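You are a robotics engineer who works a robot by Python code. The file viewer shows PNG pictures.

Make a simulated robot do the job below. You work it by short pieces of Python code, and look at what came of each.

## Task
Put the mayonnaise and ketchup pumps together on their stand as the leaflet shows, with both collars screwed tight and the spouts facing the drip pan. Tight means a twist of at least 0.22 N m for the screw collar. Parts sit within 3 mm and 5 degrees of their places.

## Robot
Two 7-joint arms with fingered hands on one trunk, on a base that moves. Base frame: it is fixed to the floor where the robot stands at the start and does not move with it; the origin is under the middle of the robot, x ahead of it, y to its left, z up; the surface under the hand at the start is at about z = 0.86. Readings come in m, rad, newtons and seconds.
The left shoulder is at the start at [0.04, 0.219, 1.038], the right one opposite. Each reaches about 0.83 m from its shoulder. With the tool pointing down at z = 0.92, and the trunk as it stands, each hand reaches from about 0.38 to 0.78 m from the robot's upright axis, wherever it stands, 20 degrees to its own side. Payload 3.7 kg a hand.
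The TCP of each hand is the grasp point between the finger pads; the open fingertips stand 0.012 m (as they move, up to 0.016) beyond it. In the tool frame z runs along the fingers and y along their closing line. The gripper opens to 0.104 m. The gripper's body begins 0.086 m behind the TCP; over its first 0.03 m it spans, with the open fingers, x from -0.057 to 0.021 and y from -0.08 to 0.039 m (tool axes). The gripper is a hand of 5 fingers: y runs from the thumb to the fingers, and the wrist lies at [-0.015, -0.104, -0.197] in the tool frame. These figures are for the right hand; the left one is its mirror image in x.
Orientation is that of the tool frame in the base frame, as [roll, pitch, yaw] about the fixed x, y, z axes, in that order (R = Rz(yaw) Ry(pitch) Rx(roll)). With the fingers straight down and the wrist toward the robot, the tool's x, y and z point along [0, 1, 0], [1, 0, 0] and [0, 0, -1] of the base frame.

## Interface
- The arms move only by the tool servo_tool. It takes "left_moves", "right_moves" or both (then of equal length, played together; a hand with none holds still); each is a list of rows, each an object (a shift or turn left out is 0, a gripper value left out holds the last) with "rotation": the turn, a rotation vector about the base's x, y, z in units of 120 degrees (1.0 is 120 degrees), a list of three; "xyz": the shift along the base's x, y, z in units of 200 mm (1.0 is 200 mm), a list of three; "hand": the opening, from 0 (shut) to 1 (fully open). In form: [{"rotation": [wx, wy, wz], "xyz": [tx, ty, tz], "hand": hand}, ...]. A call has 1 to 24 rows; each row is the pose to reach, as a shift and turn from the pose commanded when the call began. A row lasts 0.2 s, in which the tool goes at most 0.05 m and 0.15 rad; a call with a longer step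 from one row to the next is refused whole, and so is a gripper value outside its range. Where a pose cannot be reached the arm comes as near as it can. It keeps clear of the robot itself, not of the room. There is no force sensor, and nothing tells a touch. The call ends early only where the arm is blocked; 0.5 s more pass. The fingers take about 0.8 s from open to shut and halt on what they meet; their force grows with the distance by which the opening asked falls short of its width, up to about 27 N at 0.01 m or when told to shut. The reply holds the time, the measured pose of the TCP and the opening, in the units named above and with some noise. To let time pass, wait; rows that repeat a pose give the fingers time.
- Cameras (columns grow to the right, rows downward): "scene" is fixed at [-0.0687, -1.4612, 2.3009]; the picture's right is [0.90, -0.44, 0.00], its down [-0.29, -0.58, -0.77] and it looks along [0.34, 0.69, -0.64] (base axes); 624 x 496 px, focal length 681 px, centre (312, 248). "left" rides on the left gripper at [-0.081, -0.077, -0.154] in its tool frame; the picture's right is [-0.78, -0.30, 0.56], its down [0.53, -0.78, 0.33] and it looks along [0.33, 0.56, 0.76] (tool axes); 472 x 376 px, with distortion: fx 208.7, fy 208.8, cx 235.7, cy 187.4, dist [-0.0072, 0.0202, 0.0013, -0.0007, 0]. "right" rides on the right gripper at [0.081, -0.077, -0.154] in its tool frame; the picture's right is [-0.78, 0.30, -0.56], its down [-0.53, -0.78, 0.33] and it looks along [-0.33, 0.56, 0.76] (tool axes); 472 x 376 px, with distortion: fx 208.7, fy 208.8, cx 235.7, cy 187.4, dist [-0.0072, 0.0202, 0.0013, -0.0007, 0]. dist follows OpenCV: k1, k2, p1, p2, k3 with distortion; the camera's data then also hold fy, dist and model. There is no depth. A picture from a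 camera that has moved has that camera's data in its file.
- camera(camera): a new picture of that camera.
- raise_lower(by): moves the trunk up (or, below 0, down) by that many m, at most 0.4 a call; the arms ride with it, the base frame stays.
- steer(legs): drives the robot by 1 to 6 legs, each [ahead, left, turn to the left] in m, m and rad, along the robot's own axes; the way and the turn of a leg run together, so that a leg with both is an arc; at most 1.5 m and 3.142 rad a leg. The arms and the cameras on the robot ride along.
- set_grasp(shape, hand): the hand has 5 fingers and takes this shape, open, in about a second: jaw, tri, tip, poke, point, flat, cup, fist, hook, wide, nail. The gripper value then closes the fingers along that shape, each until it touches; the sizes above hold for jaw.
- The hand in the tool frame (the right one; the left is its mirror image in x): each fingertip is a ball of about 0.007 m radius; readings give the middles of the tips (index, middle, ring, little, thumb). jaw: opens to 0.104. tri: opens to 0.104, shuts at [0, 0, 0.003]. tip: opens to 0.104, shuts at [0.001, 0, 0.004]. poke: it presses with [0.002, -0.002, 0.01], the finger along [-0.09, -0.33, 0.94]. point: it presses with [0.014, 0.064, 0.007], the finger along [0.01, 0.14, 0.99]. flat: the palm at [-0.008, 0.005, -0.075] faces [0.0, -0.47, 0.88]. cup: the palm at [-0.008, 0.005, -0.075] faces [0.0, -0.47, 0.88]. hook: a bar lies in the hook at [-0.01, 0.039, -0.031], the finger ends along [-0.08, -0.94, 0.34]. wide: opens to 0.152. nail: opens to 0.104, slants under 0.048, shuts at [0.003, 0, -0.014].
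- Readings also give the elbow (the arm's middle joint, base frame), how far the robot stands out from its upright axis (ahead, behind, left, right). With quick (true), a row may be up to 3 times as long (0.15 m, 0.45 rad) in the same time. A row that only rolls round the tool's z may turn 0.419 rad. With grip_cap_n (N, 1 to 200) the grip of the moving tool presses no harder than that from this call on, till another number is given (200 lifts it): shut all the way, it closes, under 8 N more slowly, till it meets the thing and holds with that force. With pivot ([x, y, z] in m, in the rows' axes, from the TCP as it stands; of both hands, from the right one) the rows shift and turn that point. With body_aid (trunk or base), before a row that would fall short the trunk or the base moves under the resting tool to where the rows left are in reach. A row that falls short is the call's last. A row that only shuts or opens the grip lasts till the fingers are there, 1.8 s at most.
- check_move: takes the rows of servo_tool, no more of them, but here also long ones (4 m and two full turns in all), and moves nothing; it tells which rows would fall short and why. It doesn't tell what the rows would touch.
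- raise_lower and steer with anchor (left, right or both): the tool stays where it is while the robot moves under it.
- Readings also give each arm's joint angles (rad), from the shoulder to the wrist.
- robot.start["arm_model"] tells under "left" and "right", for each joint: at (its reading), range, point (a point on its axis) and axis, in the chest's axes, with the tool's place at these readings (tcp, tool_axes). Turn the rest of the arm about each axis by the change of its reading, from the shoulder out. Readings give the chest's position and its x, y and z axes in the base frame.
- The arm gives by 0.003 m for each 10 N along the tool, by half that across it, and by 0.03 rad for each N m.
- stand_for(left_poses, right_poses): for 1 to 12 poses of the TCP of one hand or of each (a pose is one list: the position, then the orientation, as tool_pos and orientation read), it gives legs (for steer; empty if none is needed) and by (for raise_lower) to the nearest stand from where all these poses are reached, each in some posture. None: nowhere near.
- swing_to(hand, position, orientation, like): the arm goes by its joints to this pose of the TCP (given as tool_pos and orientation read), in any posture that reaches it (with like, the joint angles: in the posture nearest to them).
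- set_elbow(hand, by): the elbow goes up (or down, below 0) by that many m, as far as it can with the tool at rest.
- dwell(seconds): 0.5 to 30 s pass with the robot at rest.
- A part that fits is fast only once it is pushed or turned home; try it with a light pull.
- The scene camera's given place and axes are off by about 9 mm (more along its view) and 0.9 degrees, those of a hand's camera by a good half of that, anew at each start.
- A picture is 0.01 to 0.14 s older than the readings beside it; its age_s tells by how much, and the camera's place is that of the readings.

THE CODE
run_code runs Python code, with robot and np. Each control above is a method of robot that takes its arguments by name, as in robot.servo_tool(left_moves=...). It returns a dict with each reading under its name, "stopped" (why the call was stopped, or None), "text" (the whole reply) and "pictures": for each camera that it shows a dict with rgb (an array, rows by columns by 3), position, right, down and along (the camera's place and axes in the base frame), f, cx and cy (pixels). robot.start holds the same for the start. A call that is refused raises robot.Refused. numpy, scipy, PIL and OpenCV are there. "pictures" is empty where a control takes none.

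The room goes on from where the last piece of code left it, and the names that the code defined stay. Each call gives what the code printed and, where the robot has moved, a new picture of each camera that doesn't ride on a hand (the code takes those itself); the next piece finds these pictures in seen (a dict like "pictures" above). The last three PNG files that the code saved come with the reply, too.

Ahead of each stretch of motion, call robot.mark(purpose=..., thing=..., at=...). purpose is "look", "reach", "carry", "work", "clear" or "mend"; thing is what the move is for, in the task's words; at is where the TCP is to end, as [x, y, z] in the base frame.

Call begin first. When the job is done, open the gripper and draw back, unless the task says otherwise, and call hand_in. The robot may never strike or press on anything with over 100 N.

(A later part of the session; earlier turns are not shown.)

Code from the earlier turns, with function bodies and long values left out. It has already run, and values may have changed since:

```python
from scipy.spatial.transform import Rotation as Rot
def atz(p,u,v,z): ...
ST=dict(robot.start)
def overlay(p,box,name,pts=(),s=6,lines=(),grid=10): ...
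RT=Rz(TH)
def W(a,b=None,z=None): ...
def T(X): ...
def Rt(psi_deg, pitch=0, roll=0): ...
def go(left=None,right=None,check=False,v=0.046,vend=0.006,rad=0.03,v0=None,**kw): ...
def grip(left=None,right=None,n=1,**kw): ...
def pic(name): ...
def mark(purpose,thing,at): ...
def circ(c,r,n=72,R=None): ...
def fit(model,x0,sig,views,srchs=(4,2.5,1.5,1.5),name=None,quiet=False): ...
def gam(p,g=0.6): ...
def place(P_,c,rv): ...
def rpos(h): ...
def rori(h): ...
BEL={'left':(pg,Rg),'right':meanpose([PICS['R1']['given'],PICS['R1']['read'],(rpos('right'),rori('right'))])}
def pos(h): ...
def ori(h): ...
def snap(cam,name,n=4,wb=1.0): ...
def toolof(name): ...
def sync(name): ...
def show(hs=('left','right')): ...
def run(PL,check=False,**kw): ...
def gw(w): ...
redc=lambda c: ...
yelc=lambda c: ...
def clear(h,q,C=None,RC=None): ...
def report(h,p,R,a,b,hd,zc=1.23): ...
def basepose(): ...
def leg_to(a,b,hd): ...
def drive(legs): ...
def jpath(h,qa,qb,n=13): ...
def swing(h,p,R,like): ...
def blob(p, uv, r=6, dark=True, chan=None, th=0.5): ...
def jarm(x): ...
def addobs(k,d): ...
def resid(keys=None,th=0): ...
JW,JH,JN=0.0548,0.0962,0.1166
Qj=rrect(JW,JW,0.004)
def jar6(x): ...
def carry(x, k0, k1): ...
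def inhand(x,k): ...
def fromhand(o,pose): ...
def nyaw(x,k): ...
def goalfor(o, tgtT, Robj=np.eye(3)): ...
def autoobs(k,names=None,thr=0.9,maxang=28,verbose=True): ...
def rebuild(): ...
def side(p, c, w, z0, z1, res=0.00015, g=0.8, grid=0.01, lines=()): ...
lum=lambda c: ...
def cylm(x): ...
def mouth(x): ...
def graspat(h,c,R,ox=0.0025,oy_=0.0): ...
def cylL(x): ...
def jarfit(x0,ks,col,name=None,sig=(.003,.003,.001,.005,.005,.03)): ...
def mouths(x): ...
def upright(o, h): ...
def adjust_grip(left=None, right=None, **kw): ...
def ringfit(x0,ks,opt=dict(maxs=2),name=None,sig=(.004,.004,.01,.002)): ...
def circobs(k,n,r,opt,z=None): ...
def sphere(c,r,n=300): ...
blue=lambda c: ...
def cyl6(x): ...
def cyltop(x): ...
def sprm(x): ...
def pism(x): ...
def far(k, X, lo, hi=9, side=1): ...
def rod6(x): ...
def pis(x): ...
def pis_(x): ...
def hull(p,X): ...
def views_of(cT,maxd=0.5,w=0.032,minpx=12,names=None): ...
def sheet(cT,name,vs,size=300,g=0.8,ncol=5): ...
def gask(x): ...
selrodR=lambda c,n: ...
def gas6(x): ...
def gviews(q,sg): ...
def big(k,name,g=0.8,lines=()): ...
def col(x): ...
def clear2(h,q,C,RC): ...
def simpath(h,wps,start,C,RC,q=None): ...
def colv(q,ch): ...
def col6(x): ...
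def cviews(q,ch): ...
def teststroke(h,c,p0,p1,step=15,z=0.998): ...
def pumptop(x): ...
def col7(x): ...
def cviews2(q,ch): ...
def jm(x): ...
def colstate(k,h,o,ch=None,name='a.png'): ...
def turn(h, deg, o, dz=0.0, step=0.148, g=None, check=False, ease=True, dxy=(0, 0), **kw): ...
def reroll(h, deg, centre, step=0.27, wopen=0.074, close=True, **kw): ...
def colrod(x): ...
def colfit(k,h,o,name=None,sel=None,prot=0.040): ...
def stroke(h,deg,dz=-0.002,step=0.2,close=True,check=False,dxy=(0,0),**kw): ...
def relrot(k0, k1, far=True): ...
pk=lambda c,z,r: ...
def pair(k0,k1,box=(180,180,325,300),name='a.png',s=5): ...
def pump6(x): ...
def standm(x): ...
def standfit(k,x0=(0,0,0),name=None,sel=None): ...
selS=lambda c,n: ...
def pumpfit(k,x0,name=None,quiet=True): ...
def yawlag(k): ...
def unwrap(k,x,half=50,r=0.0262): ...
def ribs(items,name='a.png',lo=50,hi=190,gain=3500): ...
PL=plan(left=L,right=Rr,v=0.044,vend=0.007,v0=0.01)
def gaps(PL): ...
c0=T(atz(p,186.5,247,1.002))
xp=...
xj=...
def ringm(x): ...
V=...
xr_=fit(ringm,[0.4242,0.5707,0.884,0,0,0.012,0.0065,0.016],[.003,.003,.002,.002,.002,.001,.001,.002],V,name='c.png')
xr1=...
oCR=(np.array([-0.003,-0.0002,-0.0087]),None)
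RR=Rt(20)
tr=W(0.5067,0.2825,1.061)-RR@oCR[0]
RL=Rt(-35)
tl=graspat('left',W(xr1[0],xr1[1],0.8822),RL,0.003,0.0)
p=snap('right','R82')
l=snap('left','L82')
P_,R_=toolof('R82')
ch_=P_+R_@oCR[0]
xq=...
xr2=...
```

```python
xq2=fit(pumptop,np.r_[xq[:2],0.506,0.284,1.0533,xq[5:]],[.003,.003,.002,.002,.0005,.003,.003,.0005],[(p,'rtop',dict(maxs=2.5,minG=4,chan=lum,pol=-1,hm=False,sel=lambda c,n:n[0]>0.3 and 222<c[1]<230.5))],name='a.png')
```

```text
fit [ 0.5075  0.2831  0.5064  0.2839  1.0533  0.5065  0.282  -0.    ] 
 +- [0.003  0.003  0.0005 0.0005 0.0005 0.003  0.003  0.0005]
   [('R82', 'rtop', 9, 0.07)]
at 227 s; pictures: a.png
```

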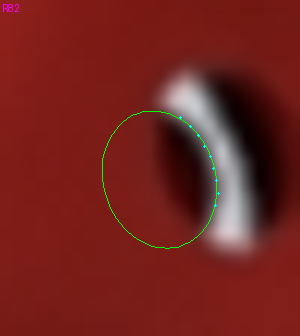

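```python
p0=pos('right'); p1=p0+RT@[-0.0001,0.0006,-0.002]; p2=p1+[0,0,-0.011]
go(right=[(p1,None),(p2,None)],v=0.003,vend=0.003,v0=0.002,rad=0.001); show(['right'])
p=snap('right','R83'); colstate('R83','right',oCR[0])
xj=fit(jm,xj,[.003,.003,.0005,.003,.003,.02,.003,.005],[(p,'top',dict(chan=redc,pol=1,maxs=4,hm=False,sel=lambda c,n:c[0]<198 or (c[1]>264 and c[0]<209)))],srchs=(4,3,2,1.5),name='b.png')
xq=fit(pumptop,xp,[.003,.003,.003,.003,.0003,.003,.003,.0005],[(p,'g',dict(maxs=3,minG=5,chan=lum,pol=-1,hm=False,sel=lambda c,n:c[0]<204 and n[0]<0 and c[1]>226))])
```

```text
right T [0.5056 0.2849 1.0394] psi 20.22 tilt [ 0.07 -0.1 ] read-cmd [-0.1 -1.1  0.1] [-2. -1.  4.] w 0.0444 elb [ 0.346 -0.051  1.262] q [ 1.7   0.56 -1.7   1.94 -2.09  1.2  -1.93]
t 228.3 base [0.0098 0.303 ] hd 3.1 chest z 1.2305
R83 cam-cmd [0.7 0.9 1.4] [-1. -0.  2.] read-cmd [-0.1 -1.1  0.1] [-2. -1.  4.]
hole [0.5068 0.283  1.0485]
fit [0.5071 0.2816 0.8745 0.0038 0.0001 0.021  0.0154 1.0134] 
 +- [0.0004 0.0002 0.0005 0.0026 0.0028 0.0075 0.0015 0.0039]
   [('R83', 'top', 133, 0.2)]
fit [ 0.507   0.2828  0.506   0.2834  1.0535  0.5065  0.282  -0.    ] 
 +- [0.0003 0.0003 0.003  0.003  0.0003 0.003  0.003  0.0005]
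   [('R83', 'g', 32, 0.09)]
at 228 s; pictures: scene, a.png, b.png
```

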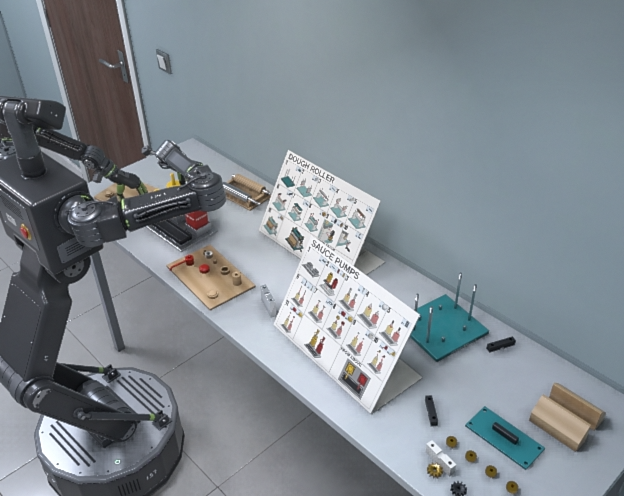

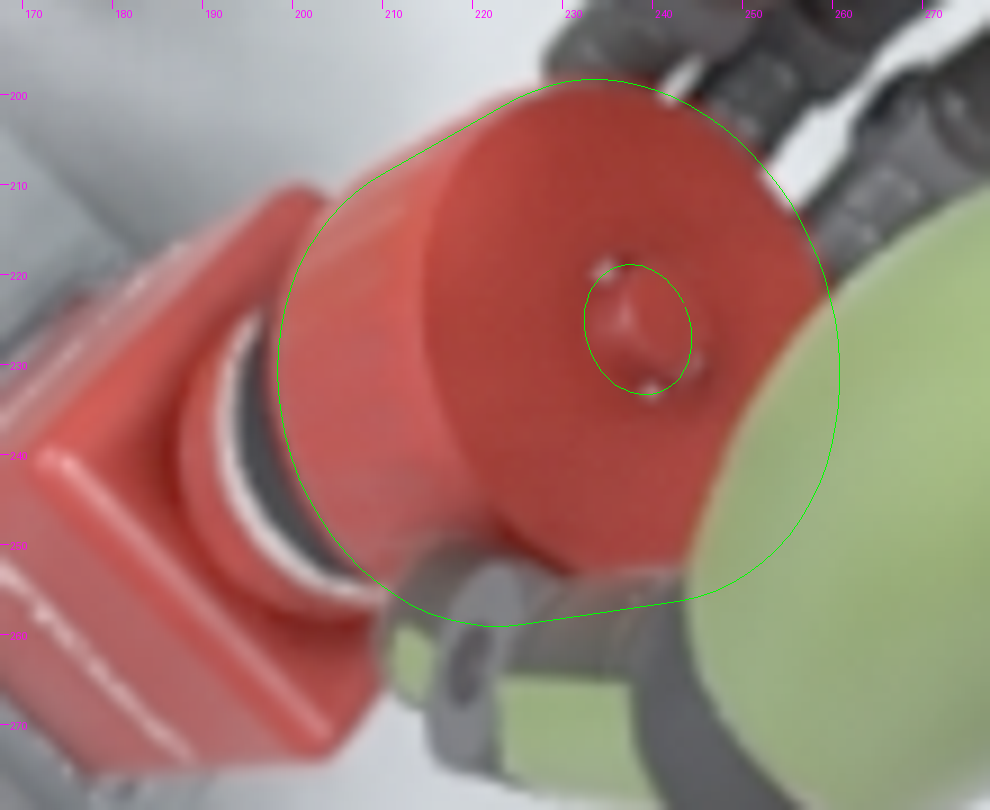

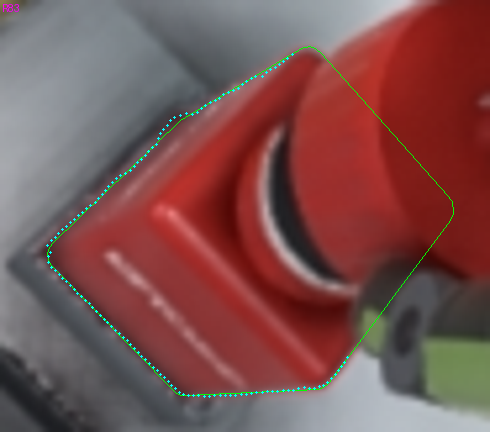

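```python
p0=pos('right'); p1=p0+RT@[0.0002,-0.0005,-0.020]; p2=p0+RT@[0.0003,-0.0013,-0.029]; p3=p2+[0,0,-0.0055]
go(right=[(p1,None),(p2,None),(p3,None)],v=0.007,vend=0.002,v0=0.004,rad=0.002); show(['right'])
p=snap('right','R84'); colstate('R84','right',oCR[0]); x=colfit('R84','right',oCR[0],prot=0.037,name='b.png')
```

```text
right T [0.5052 0.2856 1.0083] psi 20.16 tilt [0.28 0.16] read-cmd [-0.8  0.9  3.5] [ 3. -5.  3.] w 0.0447 elb [ 0.348 -0.05   1.247] q [ 1.66  0.56 -1.75  1.95 -2.17  1.16 -1.89]
t 230.0 base [0.0098 0.303 ] hd 3.1 chest z 1.2258
R84 cam-cmd [-0.7 -0.2  4.9] [ 2. -7.  2.] read-cmd [-0.8  0.9  3.5] [ 3. -5.  3.]
hole [0.5063 0.282  1.0163]
R84 [0.5065 0.2824 1.0162 0.0082 0.0034 0.0001 0.0001 0.0378]
at 230 s; pictures: scene, a.png, b.png
```

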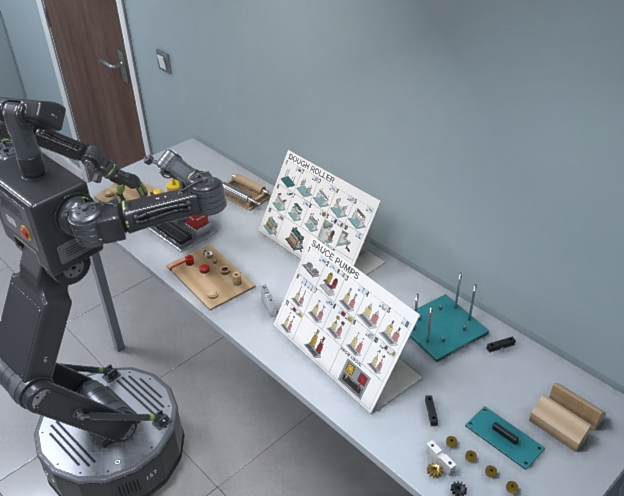

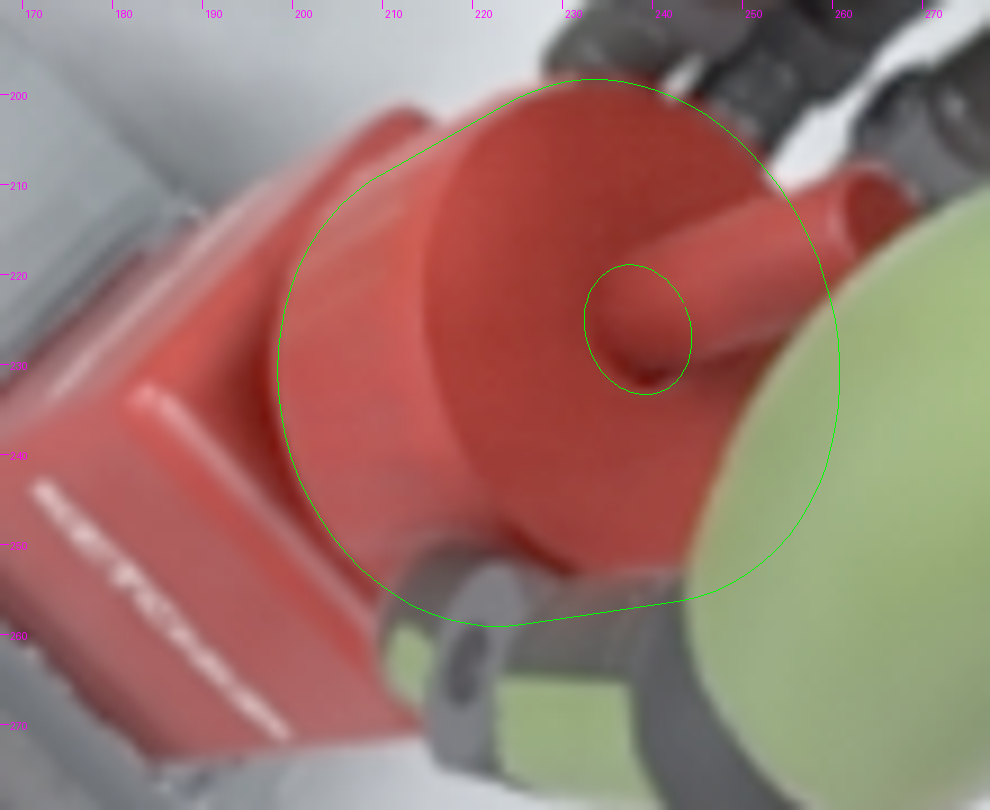

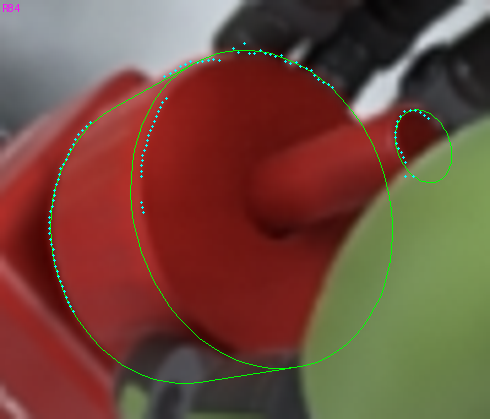

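```python
if turn('right',-190,oCR[0],dz=0.0,check=True):
    mark('work','red screw collar',pos('right'))
    turn('right',-190,oCR[0],dz=0.0); show()
    p=snap('right','R85'); colstate('R85','right',oCR[0]); x=colfit('R85','right',oCR[0],prot=0.039); big('R85','b.png')
```

```text
every row is in reach
left T [0.4235 0.5684 0.8816] psi -34.90 tilt [ 0.06 -0.18] read-cmd [-0.3  0.7 -0.6] [-3. -1.  2.] w 0.0352 elb [0.157 0.82  1.216] q [ 1.55  1.2  -2.07  2.03  1.02 -0.5   0.45]
right T [0.5075 0.2784 1.0073] psi -169.95 tilt [-0.02 -0.41] read-cmd [ 0.2 -0.4  2.5] [-7.  0.  1.] w 0.0451 elb [0.378 0.132 1.246] q [ 1.65 -0.02 -1.91  0.7  -0.9   1.96  0.61]
t 235.2 base [0.0098 0.303 ] hd 3.1 chest z 1.2261
R85 cam-cmd [0.8 0.5 4.4] [-7.  0. -0.] read-cmd [ 0.2 -0.4  2.5] [-7.  0.  1.]
hole [0.5073 0.2819 1.0158]
R85 [0.507  0.2808 1.015  0.0073 0.0068 0.0004 0.0007 0.0404]
at 235 s; pictures: scene, a.png, b.png
```

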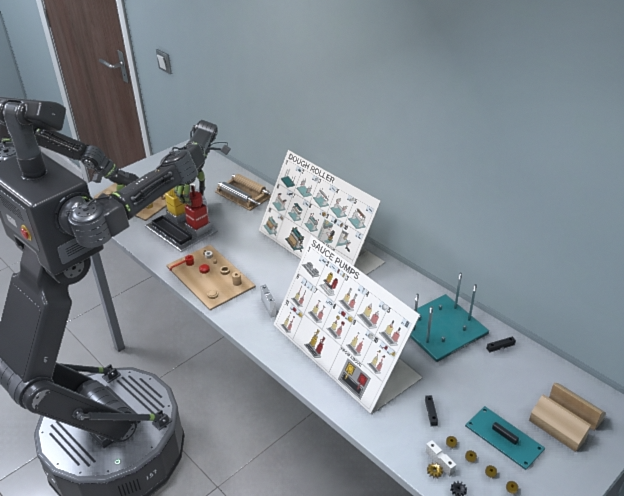

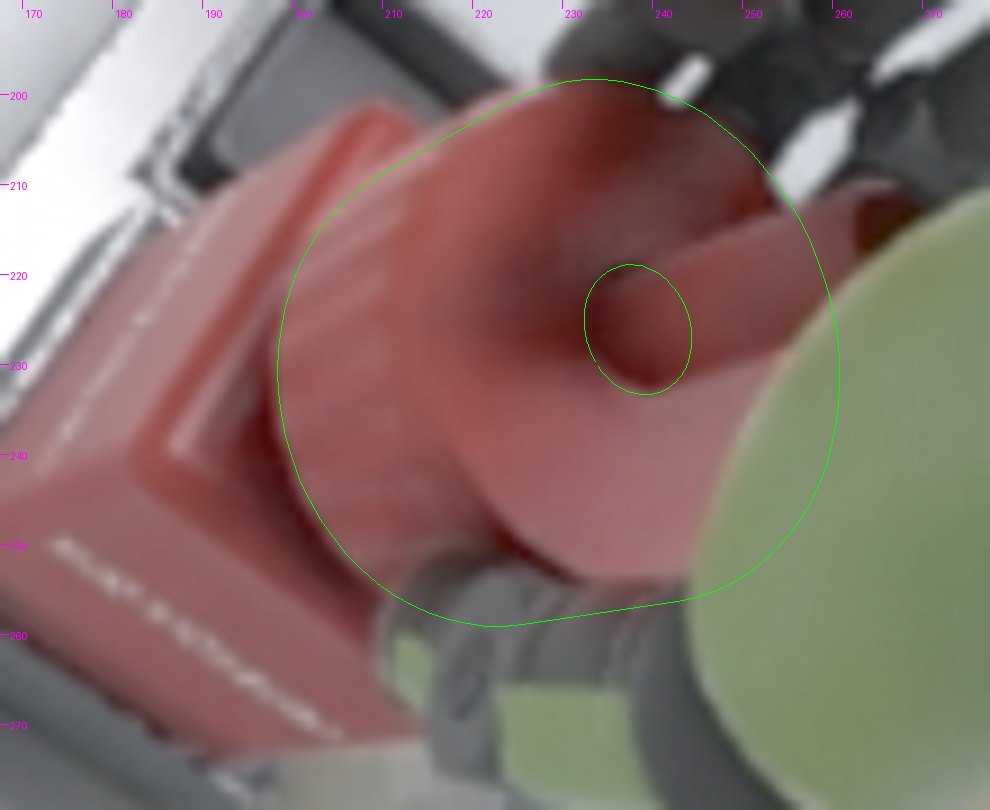

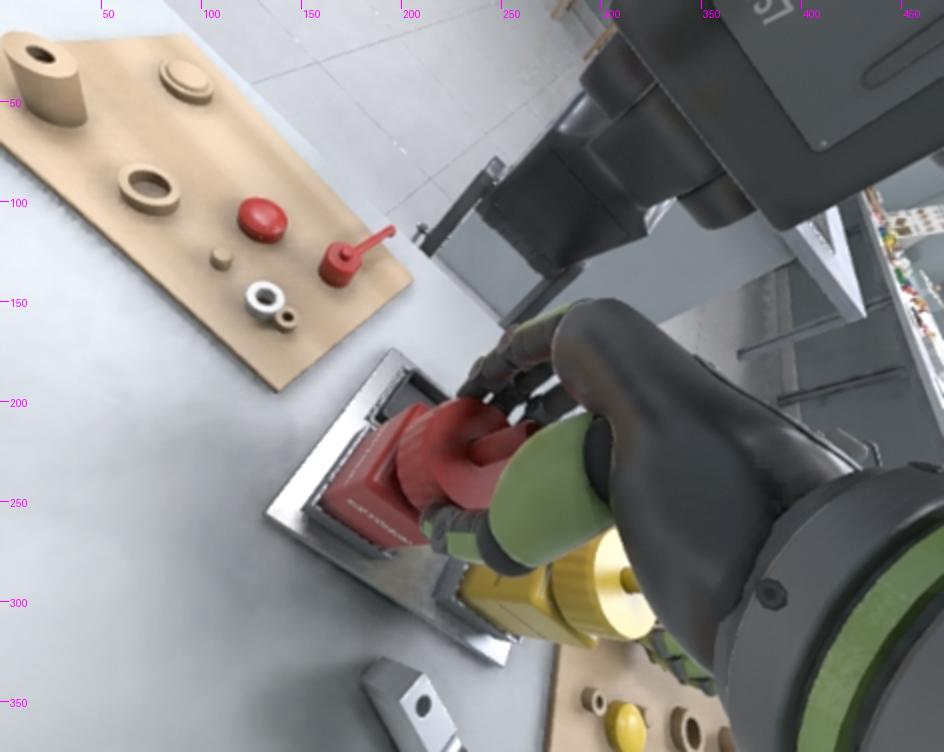

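```python
cc=pos('right')+ori('right')@np.array([oCR[0][0],oCR[0][1],0])+[0,0,0.0012]; print(T(cc))
X=[float(v) for v in (cc-pos('right'))/0.2]
r=robot.check_move(right_moves=[{'xyz':X,'rotation':[0,0,float(a/120)],'hand':0.7} for a in np.arange(15,226,15)]); print(r['text'].split('\n')[0])
reroll('right',210,cc,close=False,grip_cap_n=12); show(['right'])
p=snap('right','R86'); colstate('R86','right',np.array([0,0,-0.010])); x=colfit('R86','right',np.array([0,0,-0.010]),prot=0.039,name='b.png'); print(inhand(np.r_[x[:3],0,0,0],'R86')[0])
```

```text
[0.5069 0.2818 1.006 ]
every row is in reach
right T [0.5065 0.2822 1.0066] psi 40.33 tilt [-0.11 -0.02] read-cmd [-0.4  0.4  0.6] [-0.  2.  6.] w 0.0595 elb [ 0.335 -0.053  1.315] q [ 1.92  0.56 -2.09  1.9  -1.91  0.68 -2.24]
t 239.8 base [0.0098 0.303 ] hd 3.1 chest z 1.2272
R86 cam-cmd [-1.6  0.5  1. ] [1. 2. 5.] read-cmd [-0.4  0.4  0.6] [-0.  2.  6.]
hole [0.5063 0.2821 1.0165]
R86 [ 0.5053  0.282   1.0167 -0.0061 -0.0166  0.0001  0.0008  0.0412]
[ 0.0005 -0.0008 -0.0102]
at 240 s; pictures: scene, a.png, b.png
```

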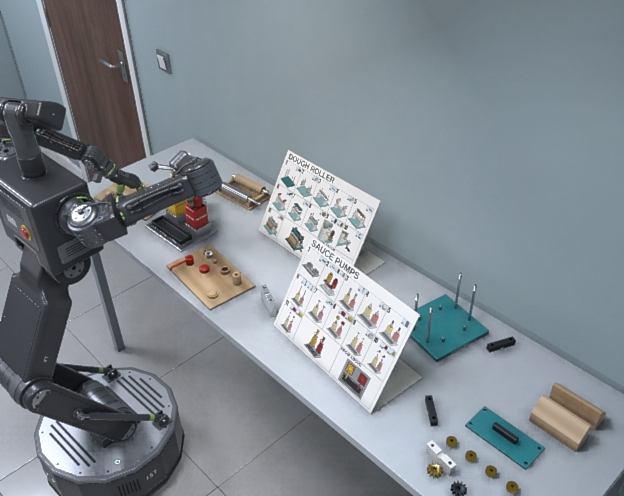

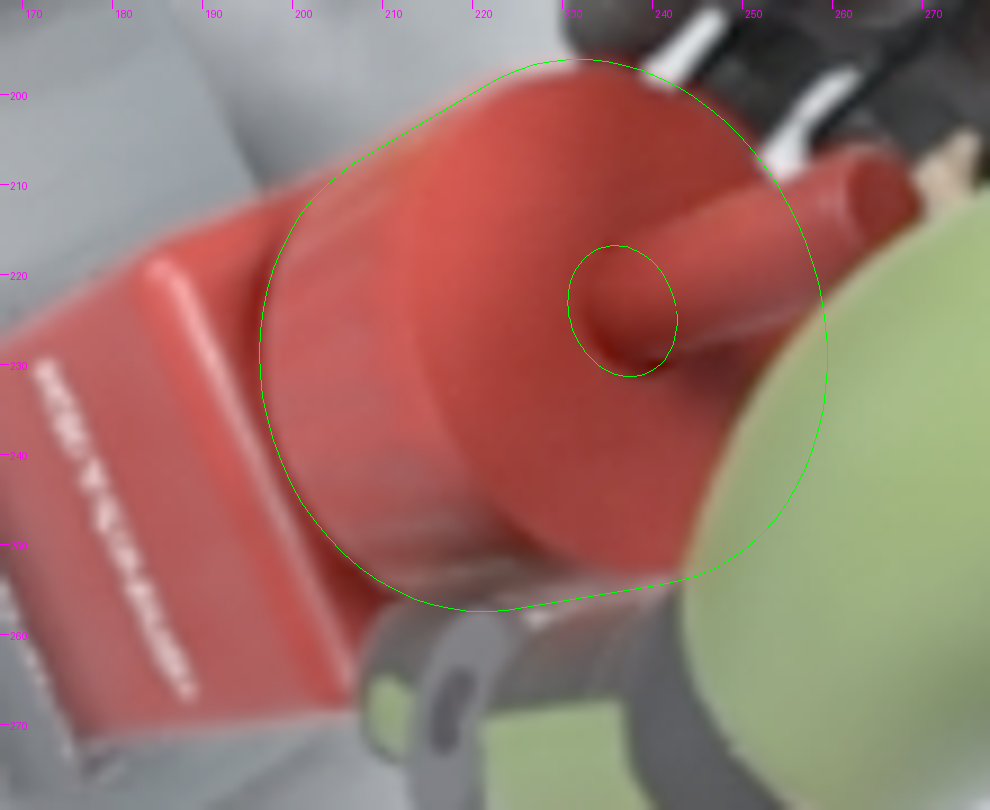

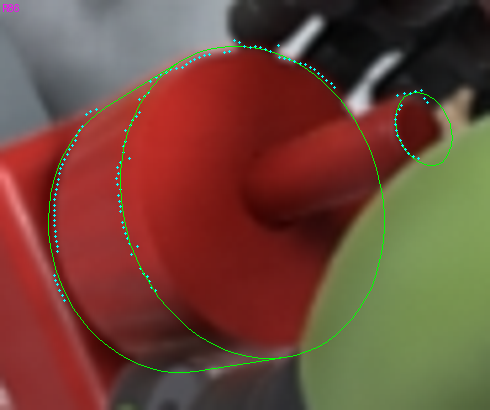

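```python
def colfit2(k,h,o,name=None,prot=0.040):
    q=pic(k); P_,R_=toolof(k); x0=np.r_[T(P_+R_@o),0,0,0,0,prot]; sg=1 if h=='left' else -1; ch=redc if h=='right' else yelc
    V=[(q,'out',dict(maxs=2.5,minG=3,hm=False,chan=lum,pol=1,sel=lambda c,n:222<c[1]<246 and sg*n[0]>0.7 and abs(c[0]-232)>26)),
       (q,'out',dict(maxs=2.5,minG=4,hm=False,chan=ch,pol=1,sel=lambda c,n:c[1]<212 and n[1]<-0.4 and sg*(c[0]-232)<22 and sg*(c[0]-232)>-24)),
       (q,'rtop',dict(maxs=3,minG=2,hm=False,chan=lum,pol=-1,sel=lambda c,n:sg*n[0]>0.6))]
    x=fit(colrod,x0,[.002,.002,.0005,.003,.003,.0005,.0005,.005],V,name=name,quiet=True); print(k,np.round(x,4),'in hand',np.round(inhand(np.r_[x[:3],0,0,0],k)[0],4)); return x
for k in ('R84','R85','R86'): colfit2(k,'right',oCR[0] if k!='R86' else np.array([0,0,-0.0105]),name='b.png')
if stroke('right',-195,check=True):
    stroke('right',-195,dz=-0.002,grip_cap_n=12); show(['right']); p=snap('right','R87')
    reroll('right',195,pos('right'),close=False); show(['right'])
    p=snap('right','R88'); colstate('R88','right',np.array([0,0,-0.0105])); colfit2('R87','right',np.array([0,0,-0.0105])); colfit2('R88','right',np.array([0,0,-0.0105]),name='b.png'); relrot('R86','R88')
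```

```text
R84 [ 0.5064  0.2825  1.0161 -0.0001 -0.0001  0.0001  0.0003  0.0384] in hand [-0.0026  0.0001 -0.0085]
R85 [0.5076 0.2817 1.0158 0.     0.0001 0.0001 0.0002 0.0394] in hand [-0.0028 -0.0005 -0.0087]
R86 [ 0.5068  0.2818  1.0166 -0.      0.      0.      0.0003  0.0398] in hand [-0.0005  0.0002 -0.0101]
every row is in reach
right T [0.5065 0.2821 1.0045] psi -154.94 tilt [-0.1   0.14] read-cmd [-0.4  0.3  0.5] [2. 2. 1.] w 0.0443 elb [0.376 0.144 1.247] q [ 1.66 -0.06 -1.93  0.72 -1.    2.    0.39]
t 244.9 base [0.0098 0.303 ] hd 3.1 chest z 1.2248
R87 cam-cmd [ 0.  -1.1  0.1] [ 1. -1.  0.] read-cmd [-0.4  0.3  0.5] [2. 2. 1.]
right T [0.5056 0.2813 1.0038] psi 40.04 tilt [-0.08 -0.14] read-cmd [-1.3 -0.5 -0.2] [-2.  1.  1.] w 0.0619 elb [ 0.333 -0.053  1.316] q [ 1.94  0.55 -2.12  1.9  -1.92  0.66 -2.22]
t 249.3 base [0.0098 0.303 ] hd 3.1 chest z 1.2262
R88 cam-cmd [-1.4 -1.7  1.8] [-1.  0. -0.] read-cmd [-1.3 -0.5 -0.2] [-2.  1.  1.]
hole [0.506  0.2811 1.015 ]
R87 [ 0.5075  0.2822  1.0147 -0.0002  0.0001  0.0001  0.0002  0.0404] in hand [-0.0003 -0.0009 -0.0105]
R88 [ 0.5061  0.282   1.0148  0.0001 -0.0001  0.      0.      0.0414] in hand [ 0.0006  0.0007 -0.0103]
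R86 R88 215 shift mm [ 0.46 -1.05 -2.61] rot mrad [-2.9  -1.06 -2.74] med 0.141
at 249 s; pictures: scene, a.png, b.png
```

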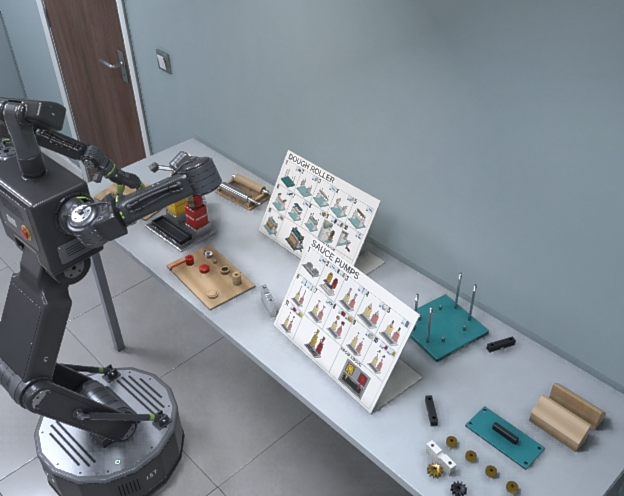

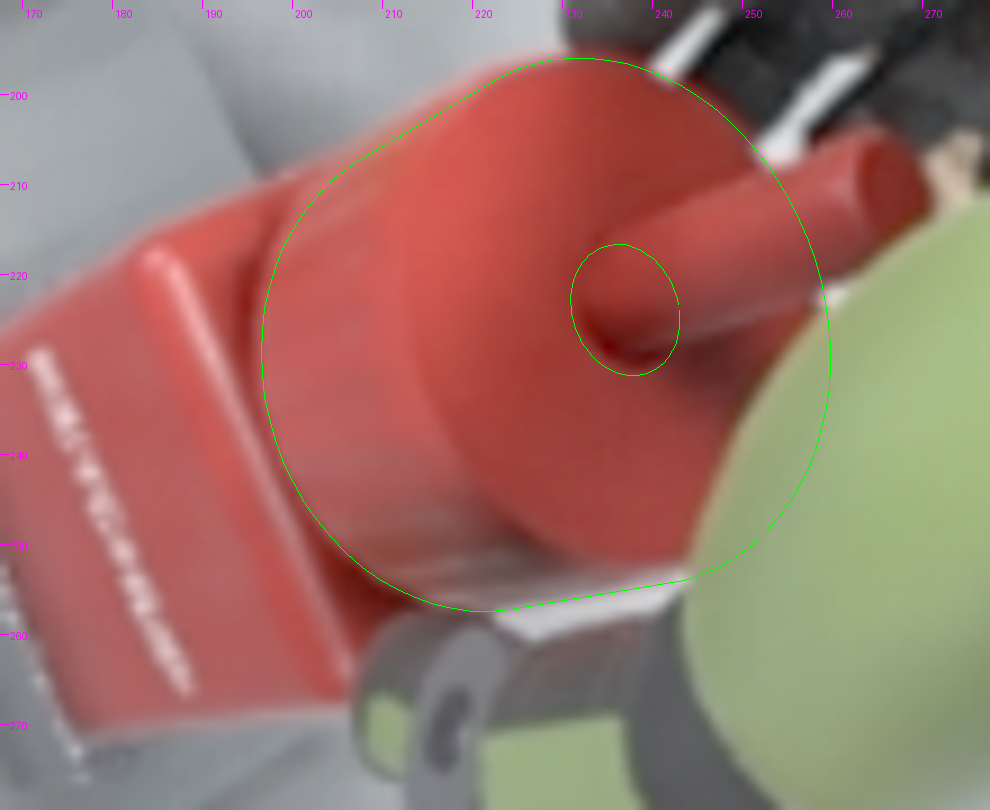

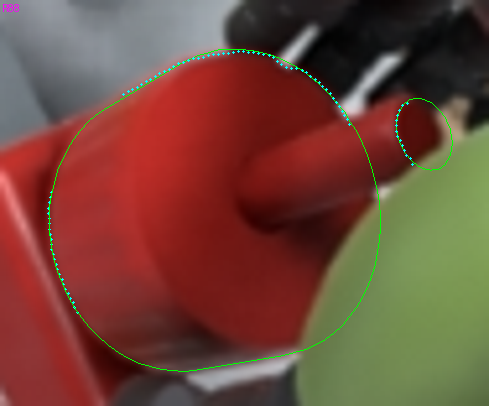

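```python
for k in ('L68','L70','L72'): colfit('L'+k[1:],'left',np.array([0,0,-0.010]),prot=0.042)
colfit('L75','left',np.array([-0.003,0.002,-0.0097]),prot=0.045,name='c.png')
stroke('right',-190,dz=-0.0016,dxy=(0.0002,0.0006),grip_cap_n=12); show(['right'])
reroll('right',190,pos('right'),close=False); show(['right'])
p=snap('right','R89'); colstate('R89','right',np.array([0,0,-0.0105])); x=colfit2('R89','right',np.array([0,0,-0.0105]),name='b.png',prot=0.043); relrot('R88','R89')
```

```text
L68 [ 0.5074  0.3891  1.0126  0.0206  0.0043 -0.001  -0.      0.0402]
L70 [ 0.5062  0.3908  1.0113  0.0265  0.0085 -0.0012 -0.0001  0.0416]
L72 [ 0.5093  0.3927  1.0094  0.0196  0.0139  0.0002 -0.      0.0429]
L75 [ 0.5044  0.3916  1.0073  0.0181  0.0065 -0.0006  0.0001  0.0445]
right T [0.5052 0.2828 1.0034] psi -149.73 tilt [-0.11 -0.33] read-cmd [-1.9  0.4  1. ] [-6.  2.  5.] w 0.0451 elb [0.374 0.149 1.252] q [ 1.67 -0.08 -1.96  0.74 -1.02  2.    0.31]
t 254.5 base [0.0098 0.303 ] hd 3.1 chest z 1.2263
right T [0.5041 0.2817 1.0024] psi 40.15 tilt [0.   0.23] read-cmd [-3.  -0.7 -0. ] [ 4. -0.  3.] w 0.0627 elb [ 0.339 -0.048  1.32 ] q [ 1.93  0.55 -2.12  1.9  -1.94  0.66 -2.2 ]
t 259.6 base [0.0098 0.303 ] hd 3.1 chest z 1.2278
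R89 cam-cmd [-1.8  0.2  0.2] [2. 1. 1.] read-cmd [-3.  -0.7 -0. ] [ 4. -0.  3.]
hole [0.5055 0.2822 1.013 ]
R89 [ 0.5064  0.2814  1.0127  0.0002 -0.      0.      0.0001  0.043 ] in hand [-0.0012  0.0002 -0.0102]
R88 R89 213 shift mm [-0.37  1.94 -1.94] rot mrad [ 3.76 -0.96 -1.59] med 0.198
at 260 s; pictures: scene, c.png, a.png, b.png
```

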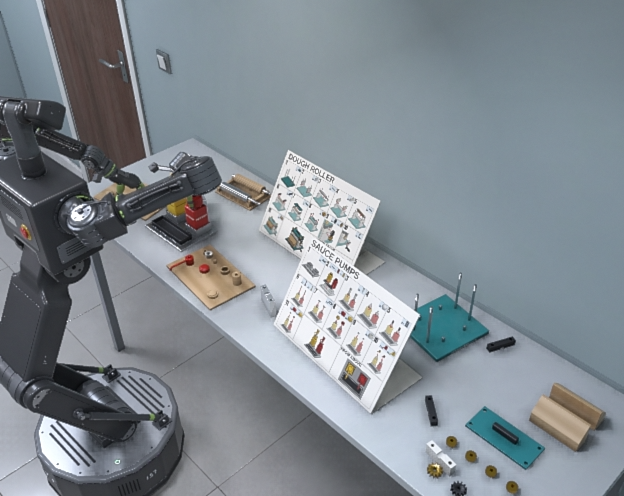

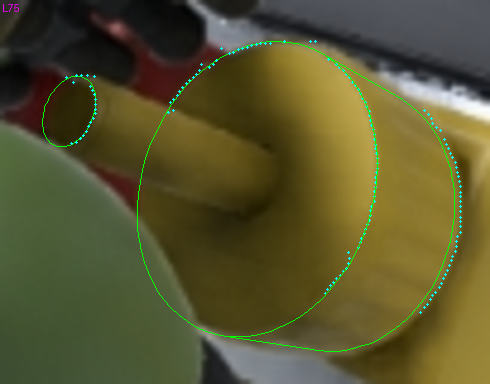

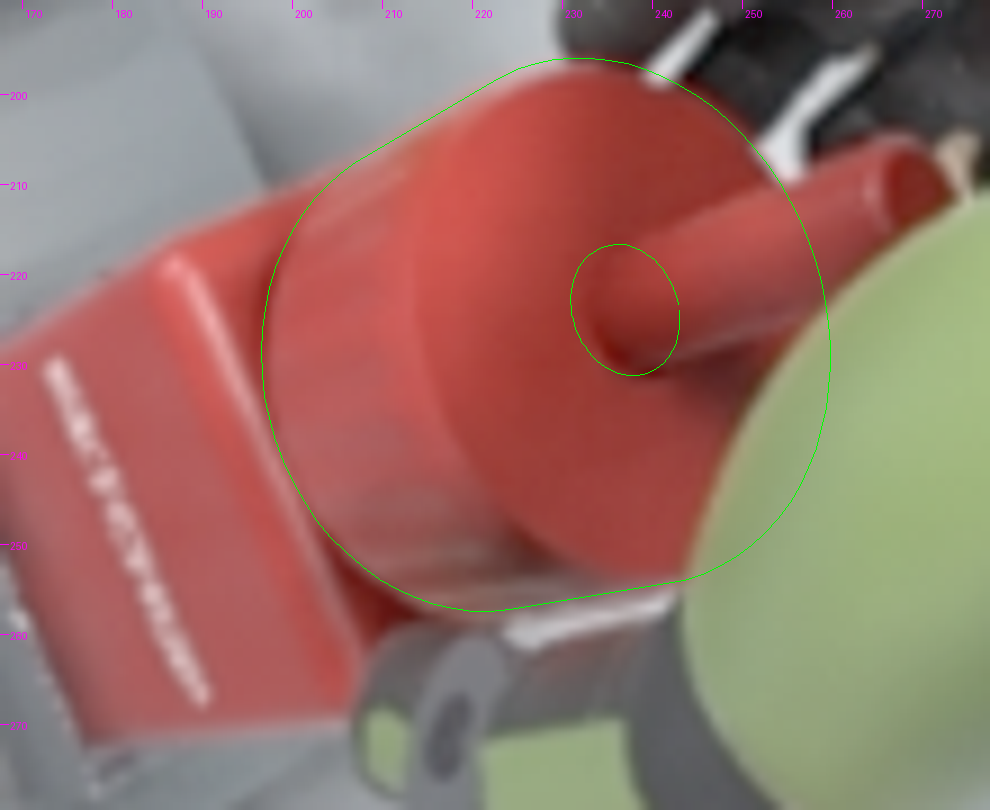

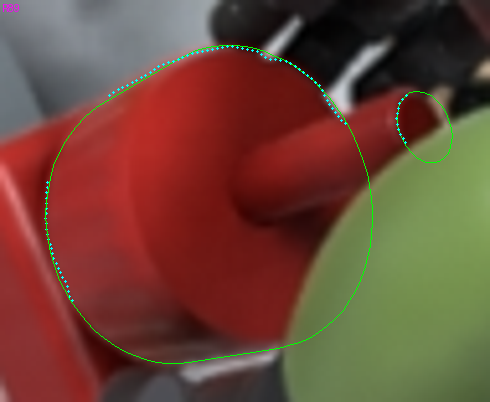

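```python
stroke('right',-190,dz=-0.0016,dxy=(0.0006,-0.0003),grip_cap_n=10); show(['right'])
p=snap('right','R90'); 
reroll('right',190,pos('right'),close=False); show(['right'])
p=snap('right','R91'); colstate('R91','right',np.array([0,0,-0.0105])); x=colfit2('R91','right',np.array([0,0,-0.0105]),name='b.png',prot=0.0446); relrot('R89','R91'); big('R91','c.png')
```

```text
right T [0.5075 0.283  1.0017] psi -149.72 tilt [-0.18 -0.1 ] read-cmd [-0.2  0.9  0.9] [-2.  3.  5.] w 0.0452 elb [0.372 0.153 1.246] q [ 1.66 -0.09 -1.96  0.71 -1.03  2.01  0.3 ]
t 265.0 base [0.0098 0.303 ] hd 3.1 chest z 1.2268
R90 cam-cmd [ 0.5 -0.3  0.4] [-3.  3.  2.] read-cmd [-0.2  0.9  0.9] [-2.  3.  5.]
right T [0.5065 0.2827 0.9997] psi 40.15 tilt [0.2  0.17] read-cmd [-1.2  0.6 -1.1] [ 3. -4.  3.] w 0.0629 elb [ 0.339 -0.049  1.312] q [ 1.91  0.56 -2.1   1.9  -1.95  0.67 -2.21]
t 270.1 base [0.0098 0.303 ] hd 3.1 chest z 1.227
R91 cam-cmd [-1.2  0.6  0.1] [ 3. -3.  2.] read-cmd [-1.2  0.6 -1.1] [ 3. -4.  3.]
hole [0.5069 0.2825 1.011 ]
R91 [ 0.5077  0.282   1.0109  0.0001 -0.0001  0.      0.0001  0.0452] in hand [-0.0009  0.0003 -0.0104]
R89 R91 190 shift mm [ 0.84  0.06 -3.07] rot mrad [-0.37 -1.82  1.92] med 0.215
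at 270 s; pictures: scene, a.png, b.png, c.png
```

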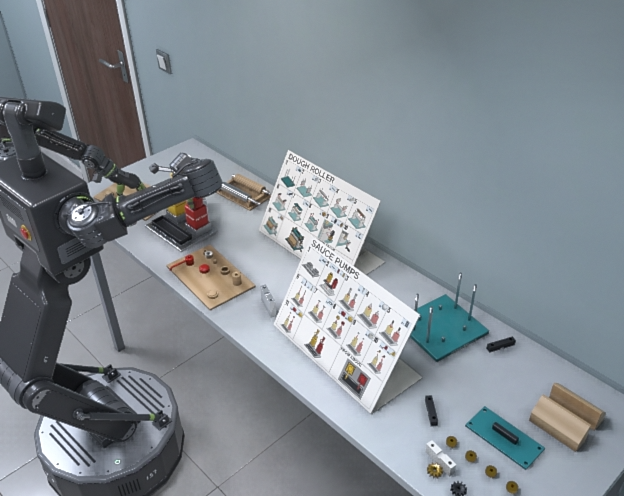

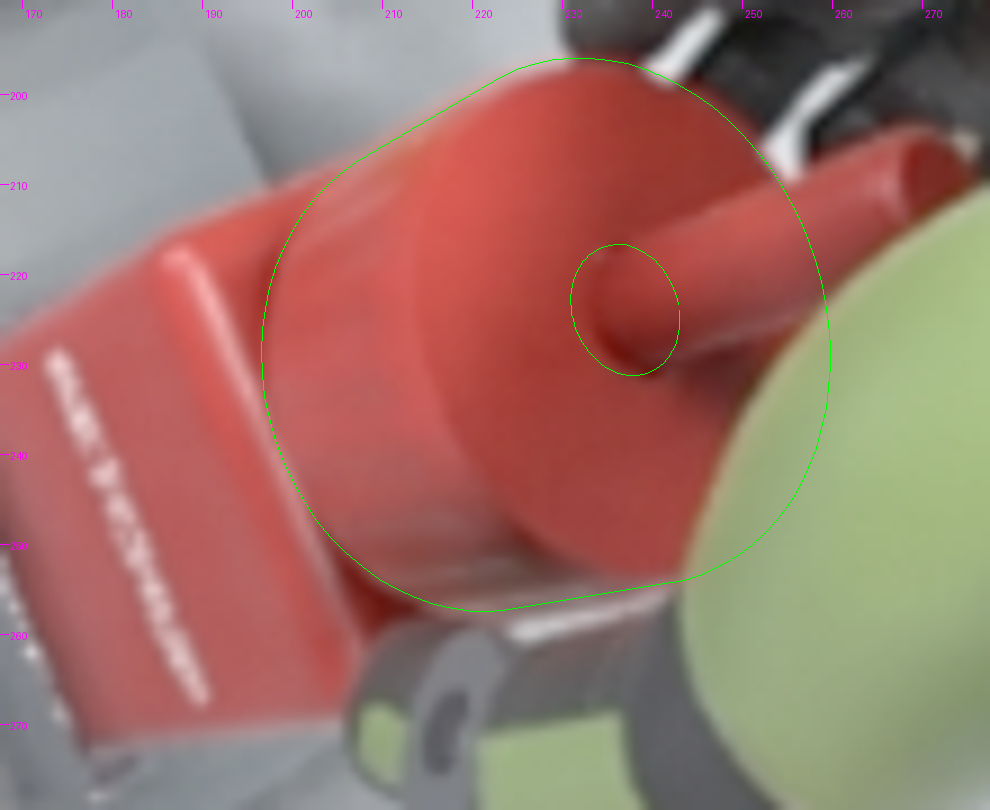

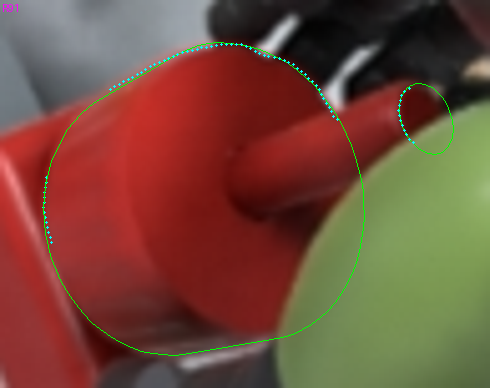

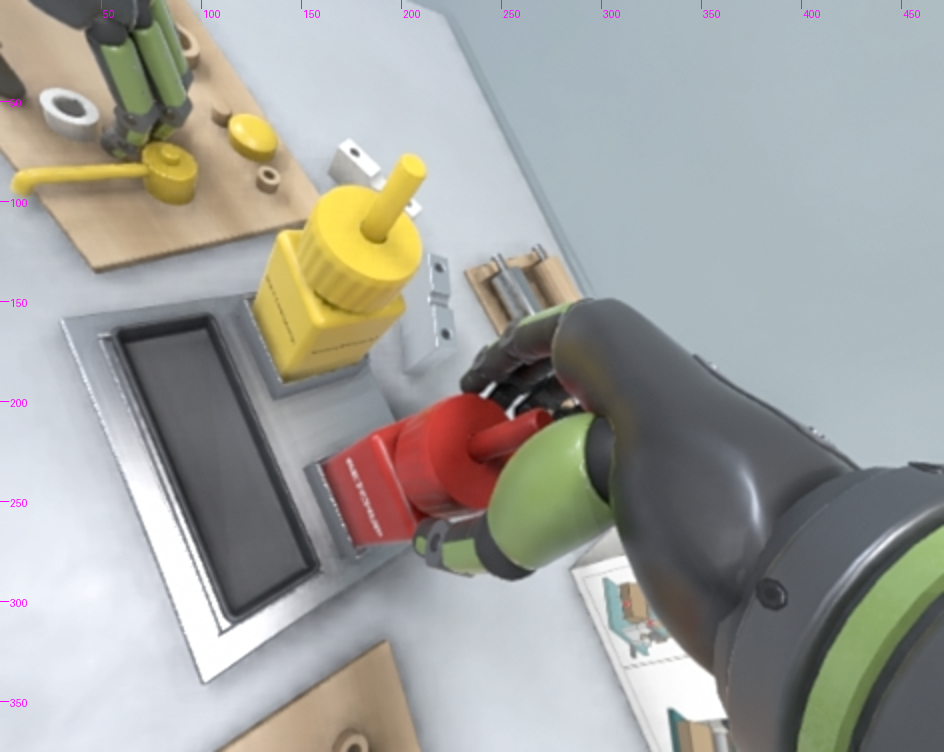

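```python
def pump7(x):
    # a,b,shoulder z,yaw,collar top z,collar r,collar height,jar scale,rod top z
    f=lambda P_:place(P_,W(x[0],x[1],0),[0,0,x[3]])
    return {'top':f(circ([0,0,x[4]],x[5])),'out':f(np.r_[circ([0,0,x[4]],x[5]),circ([0,0,x[4]-x[6]],x[5])]),'jar':f(np.r_[Qj*x[7]+[0,0,x[2]],Qj*x[7]+[0,0,0.8935]]),'rod':f(np.r_[circ([0,0,x[4]],0.0057),circ([0,0,x[8]-0.0005],0.0057)])}
p=pic('R91')
xy=fit(pump7,[0.504,0.392,0.9698,0.03,1.0066,0.026,0.0295,1.012,1.0535],[.004,.004,.0003,.03,.003,.0002,.0003,.003,.003],
 [(p,'out',dict(maxs=3,minG=4,chan=yelc,pol=1,sel=lambda c,n:(c[1]<114 and c[0]<185) or (c[0]>201 and 106<c[1]<137))),(p,'out',dict(maxs=2,minG=3,chan=lum,pol=1,sel=lambda c,n:c[1]>140 and c[0]<195)),
  (p,'jar',dict(maxs=3,minG=4,chan=yelc,pol=1,sel=lambda c,n:c[0]<149 or c[1]>147)),(p,'rod',dict(maxs=2.5,minG=4,chan=yelc,pol=1,sel=lambda c,n:c[1]<94))],name='a.png')
xr=fit(pump7,[0.5075,0.282,0.9698,0.03,1.0105,0.026,0.0295,1.012,1.0535],[.004,.004,.0003,.03,.003,.0002,.0003,.003,.003],
 [(p,'out',dict(maxs=2.5,minG=3,hm=False,chan=lum,pol=1,sel=lambda c,n:215<c[1]<246 and n[0]<-0.7)),(p,'out',dict(maxs=2.5,minG=4,hm=False,chan=redc,pol=1,sel=lambda c,n:c[1]<212 and n[1]<-0.4 and 208<c[0]<254)),
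  (p,'jar',dict(maxs=3,minG=4,chan=redc,pol=1,hm=False,sel=lambda c,n:c[0]<203))],name='b.png')
```

```text
fit [0.5046 0.3939 0.9699 0.0237 1.0093 0.0261 0.0295 1.0103 1.0533] 
 +- [0.0001 0.0001 0.0003 0.0072 0.0003 0.0001 0.0003 0.0022 0.0002]
   [('R91', 'out', 79, 0.18), ('R91', 'out', 32, 0.09), ('R91', 'jar', 162, 0.16), ('R91', 'rod', 46, 0.19)]
fit [0.5082 0.2823 0.9698 0.0262 1.0105 0.026  0.0294 1.011  1.0535] 
 +- [0.0001 0.0001 0.0003 0.0073 0.0003 0.0001 0.0003 0.0023 0.003 ]
   [('R91', 'out', 22, 0.14), ('R91', 'out', 53, 0.38), ('R91', 'jar', 118, 0.09)]
at 270 s; pictures: a.png, b.png
```

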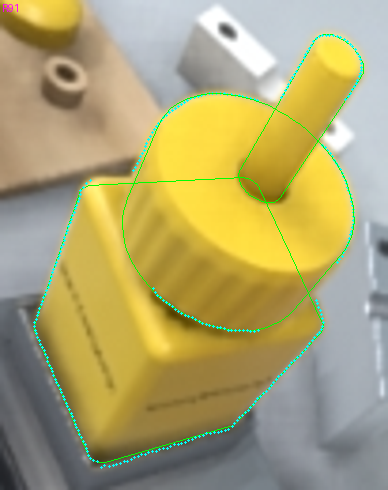

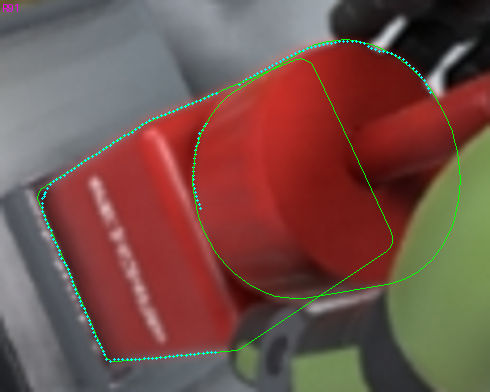

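```python
def feel(h):
    lag=Rot.from_matrix(rori(h)@BEL[h][1].T).as_rotvec()[2]*1000; tp=np.array(ST[h+'_fingertips']).reshape(-1,3); return lag,tp[4,0]*1000,(rpos(h)-BEL[h][0])*1000
grip(right=0,grip_cap_n=25); print('grip',feel('right')); p=snap('right','R92'); x=colfit2('R92','right',np.array([-0.001,0,-0.0105]),prot=0.0452)
oT=inhand(np.r_[x[:3],0,0,0],'R92')[0]; th0=feel('right')[1]
turn('right',-75,oT,dz=-0.0006); tot=75; print(tot,feel('right'))
while tot<185:
    lag,th,_=feel('right')
    if lag>9 or abs(th-th0)>2.5: break
    turn('right',-15,oT,dz=-0.00012,step=0.09); tot+=15; print(tot,feel('right'))
show(['right']); p=snap('right','R93'); print(yawlag('R93')); colstate('R93','right',oT); print(np.array(ST['right_fingertips']).reshape(-1,3))
```

```text
grip (np.float64(2.6865493546767927), np.float64(0.1), array([-1.5144,  0.0066, -1.4   ]))
R92 cam-cmd [-1.4  0.5 -0.2] [ 3. -3.  2.] read-cmd [-1.4  0.5 -1.4] [ 2. -2.  3.]
R92 [ 0.5082  0.2826  1.0108  0.0004 -0.0003  0.      0.      0.0453] in hand [-0.0008  0.0013 -0.0106]
75 (np.float64(5.684080448043659), np.float64(0.0), array([-1.1904, -0.9017, -0.7   ]))
90 (np.float64(2.4822841005678313), np.float64(0.0), array([-0.9216, -0.1188, -1.08  ]))
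105 (np.float64(6.286844970726727), np.float64(0.7), array([-1.0977,  0.2572, -0.86  ]))
120 (np.float64(4.079349411474192), np.float64(0.1), array([-1.393 ,  0.3347,  0.76  ]))
135 (np.float64(3.888217009941948), np.float64(0.1), array([-1.2807, -0.4847,  0.98  ]))
150 (np.float64(3.6822209124888774), np.float64(-1.2), array([0.0656, 0.0935, 0.5   ]))
165 (np.float64(6.466882940885175), np.float64(-3.0), array([-0.4298,  0.3572,  0.62  ]))
right T [0.5103 0.2834 1.0001] psi -124.63 tilt [-0.14 -0.5 ] read-cmd [-0.3  0.5  0.6] [-9.  2.  6.] w 0.0398 elb [0.373 0.153 1.254] q [ 1.67 -0.09 -1.93  0.86 -1.26  2.01 -0.01]
t 281.1 base [0.0098 0.303 ] hd 3.1 chest z 1.2285
R93 cam-cmd [-1.3  0.2  1.7] [-9.  2.  7.] read-cmd [-0.3  0.5  0.6] [-9.  2.  6.]
(np.float64(7.1), np.float64(6.5))
hole [0.5087 0.2826 1.0108]
[[ 0.0069  0.0303  0.005 ]
 [-0.0107  0.0292  0.0035]
 [-0.0266  0.0226 -0.0003]
 [-0.0428  0.0256 -0.0115]
 [-0.003  -0.0305  0.0034]]
at 281 s; pictures: scene, a.png
```

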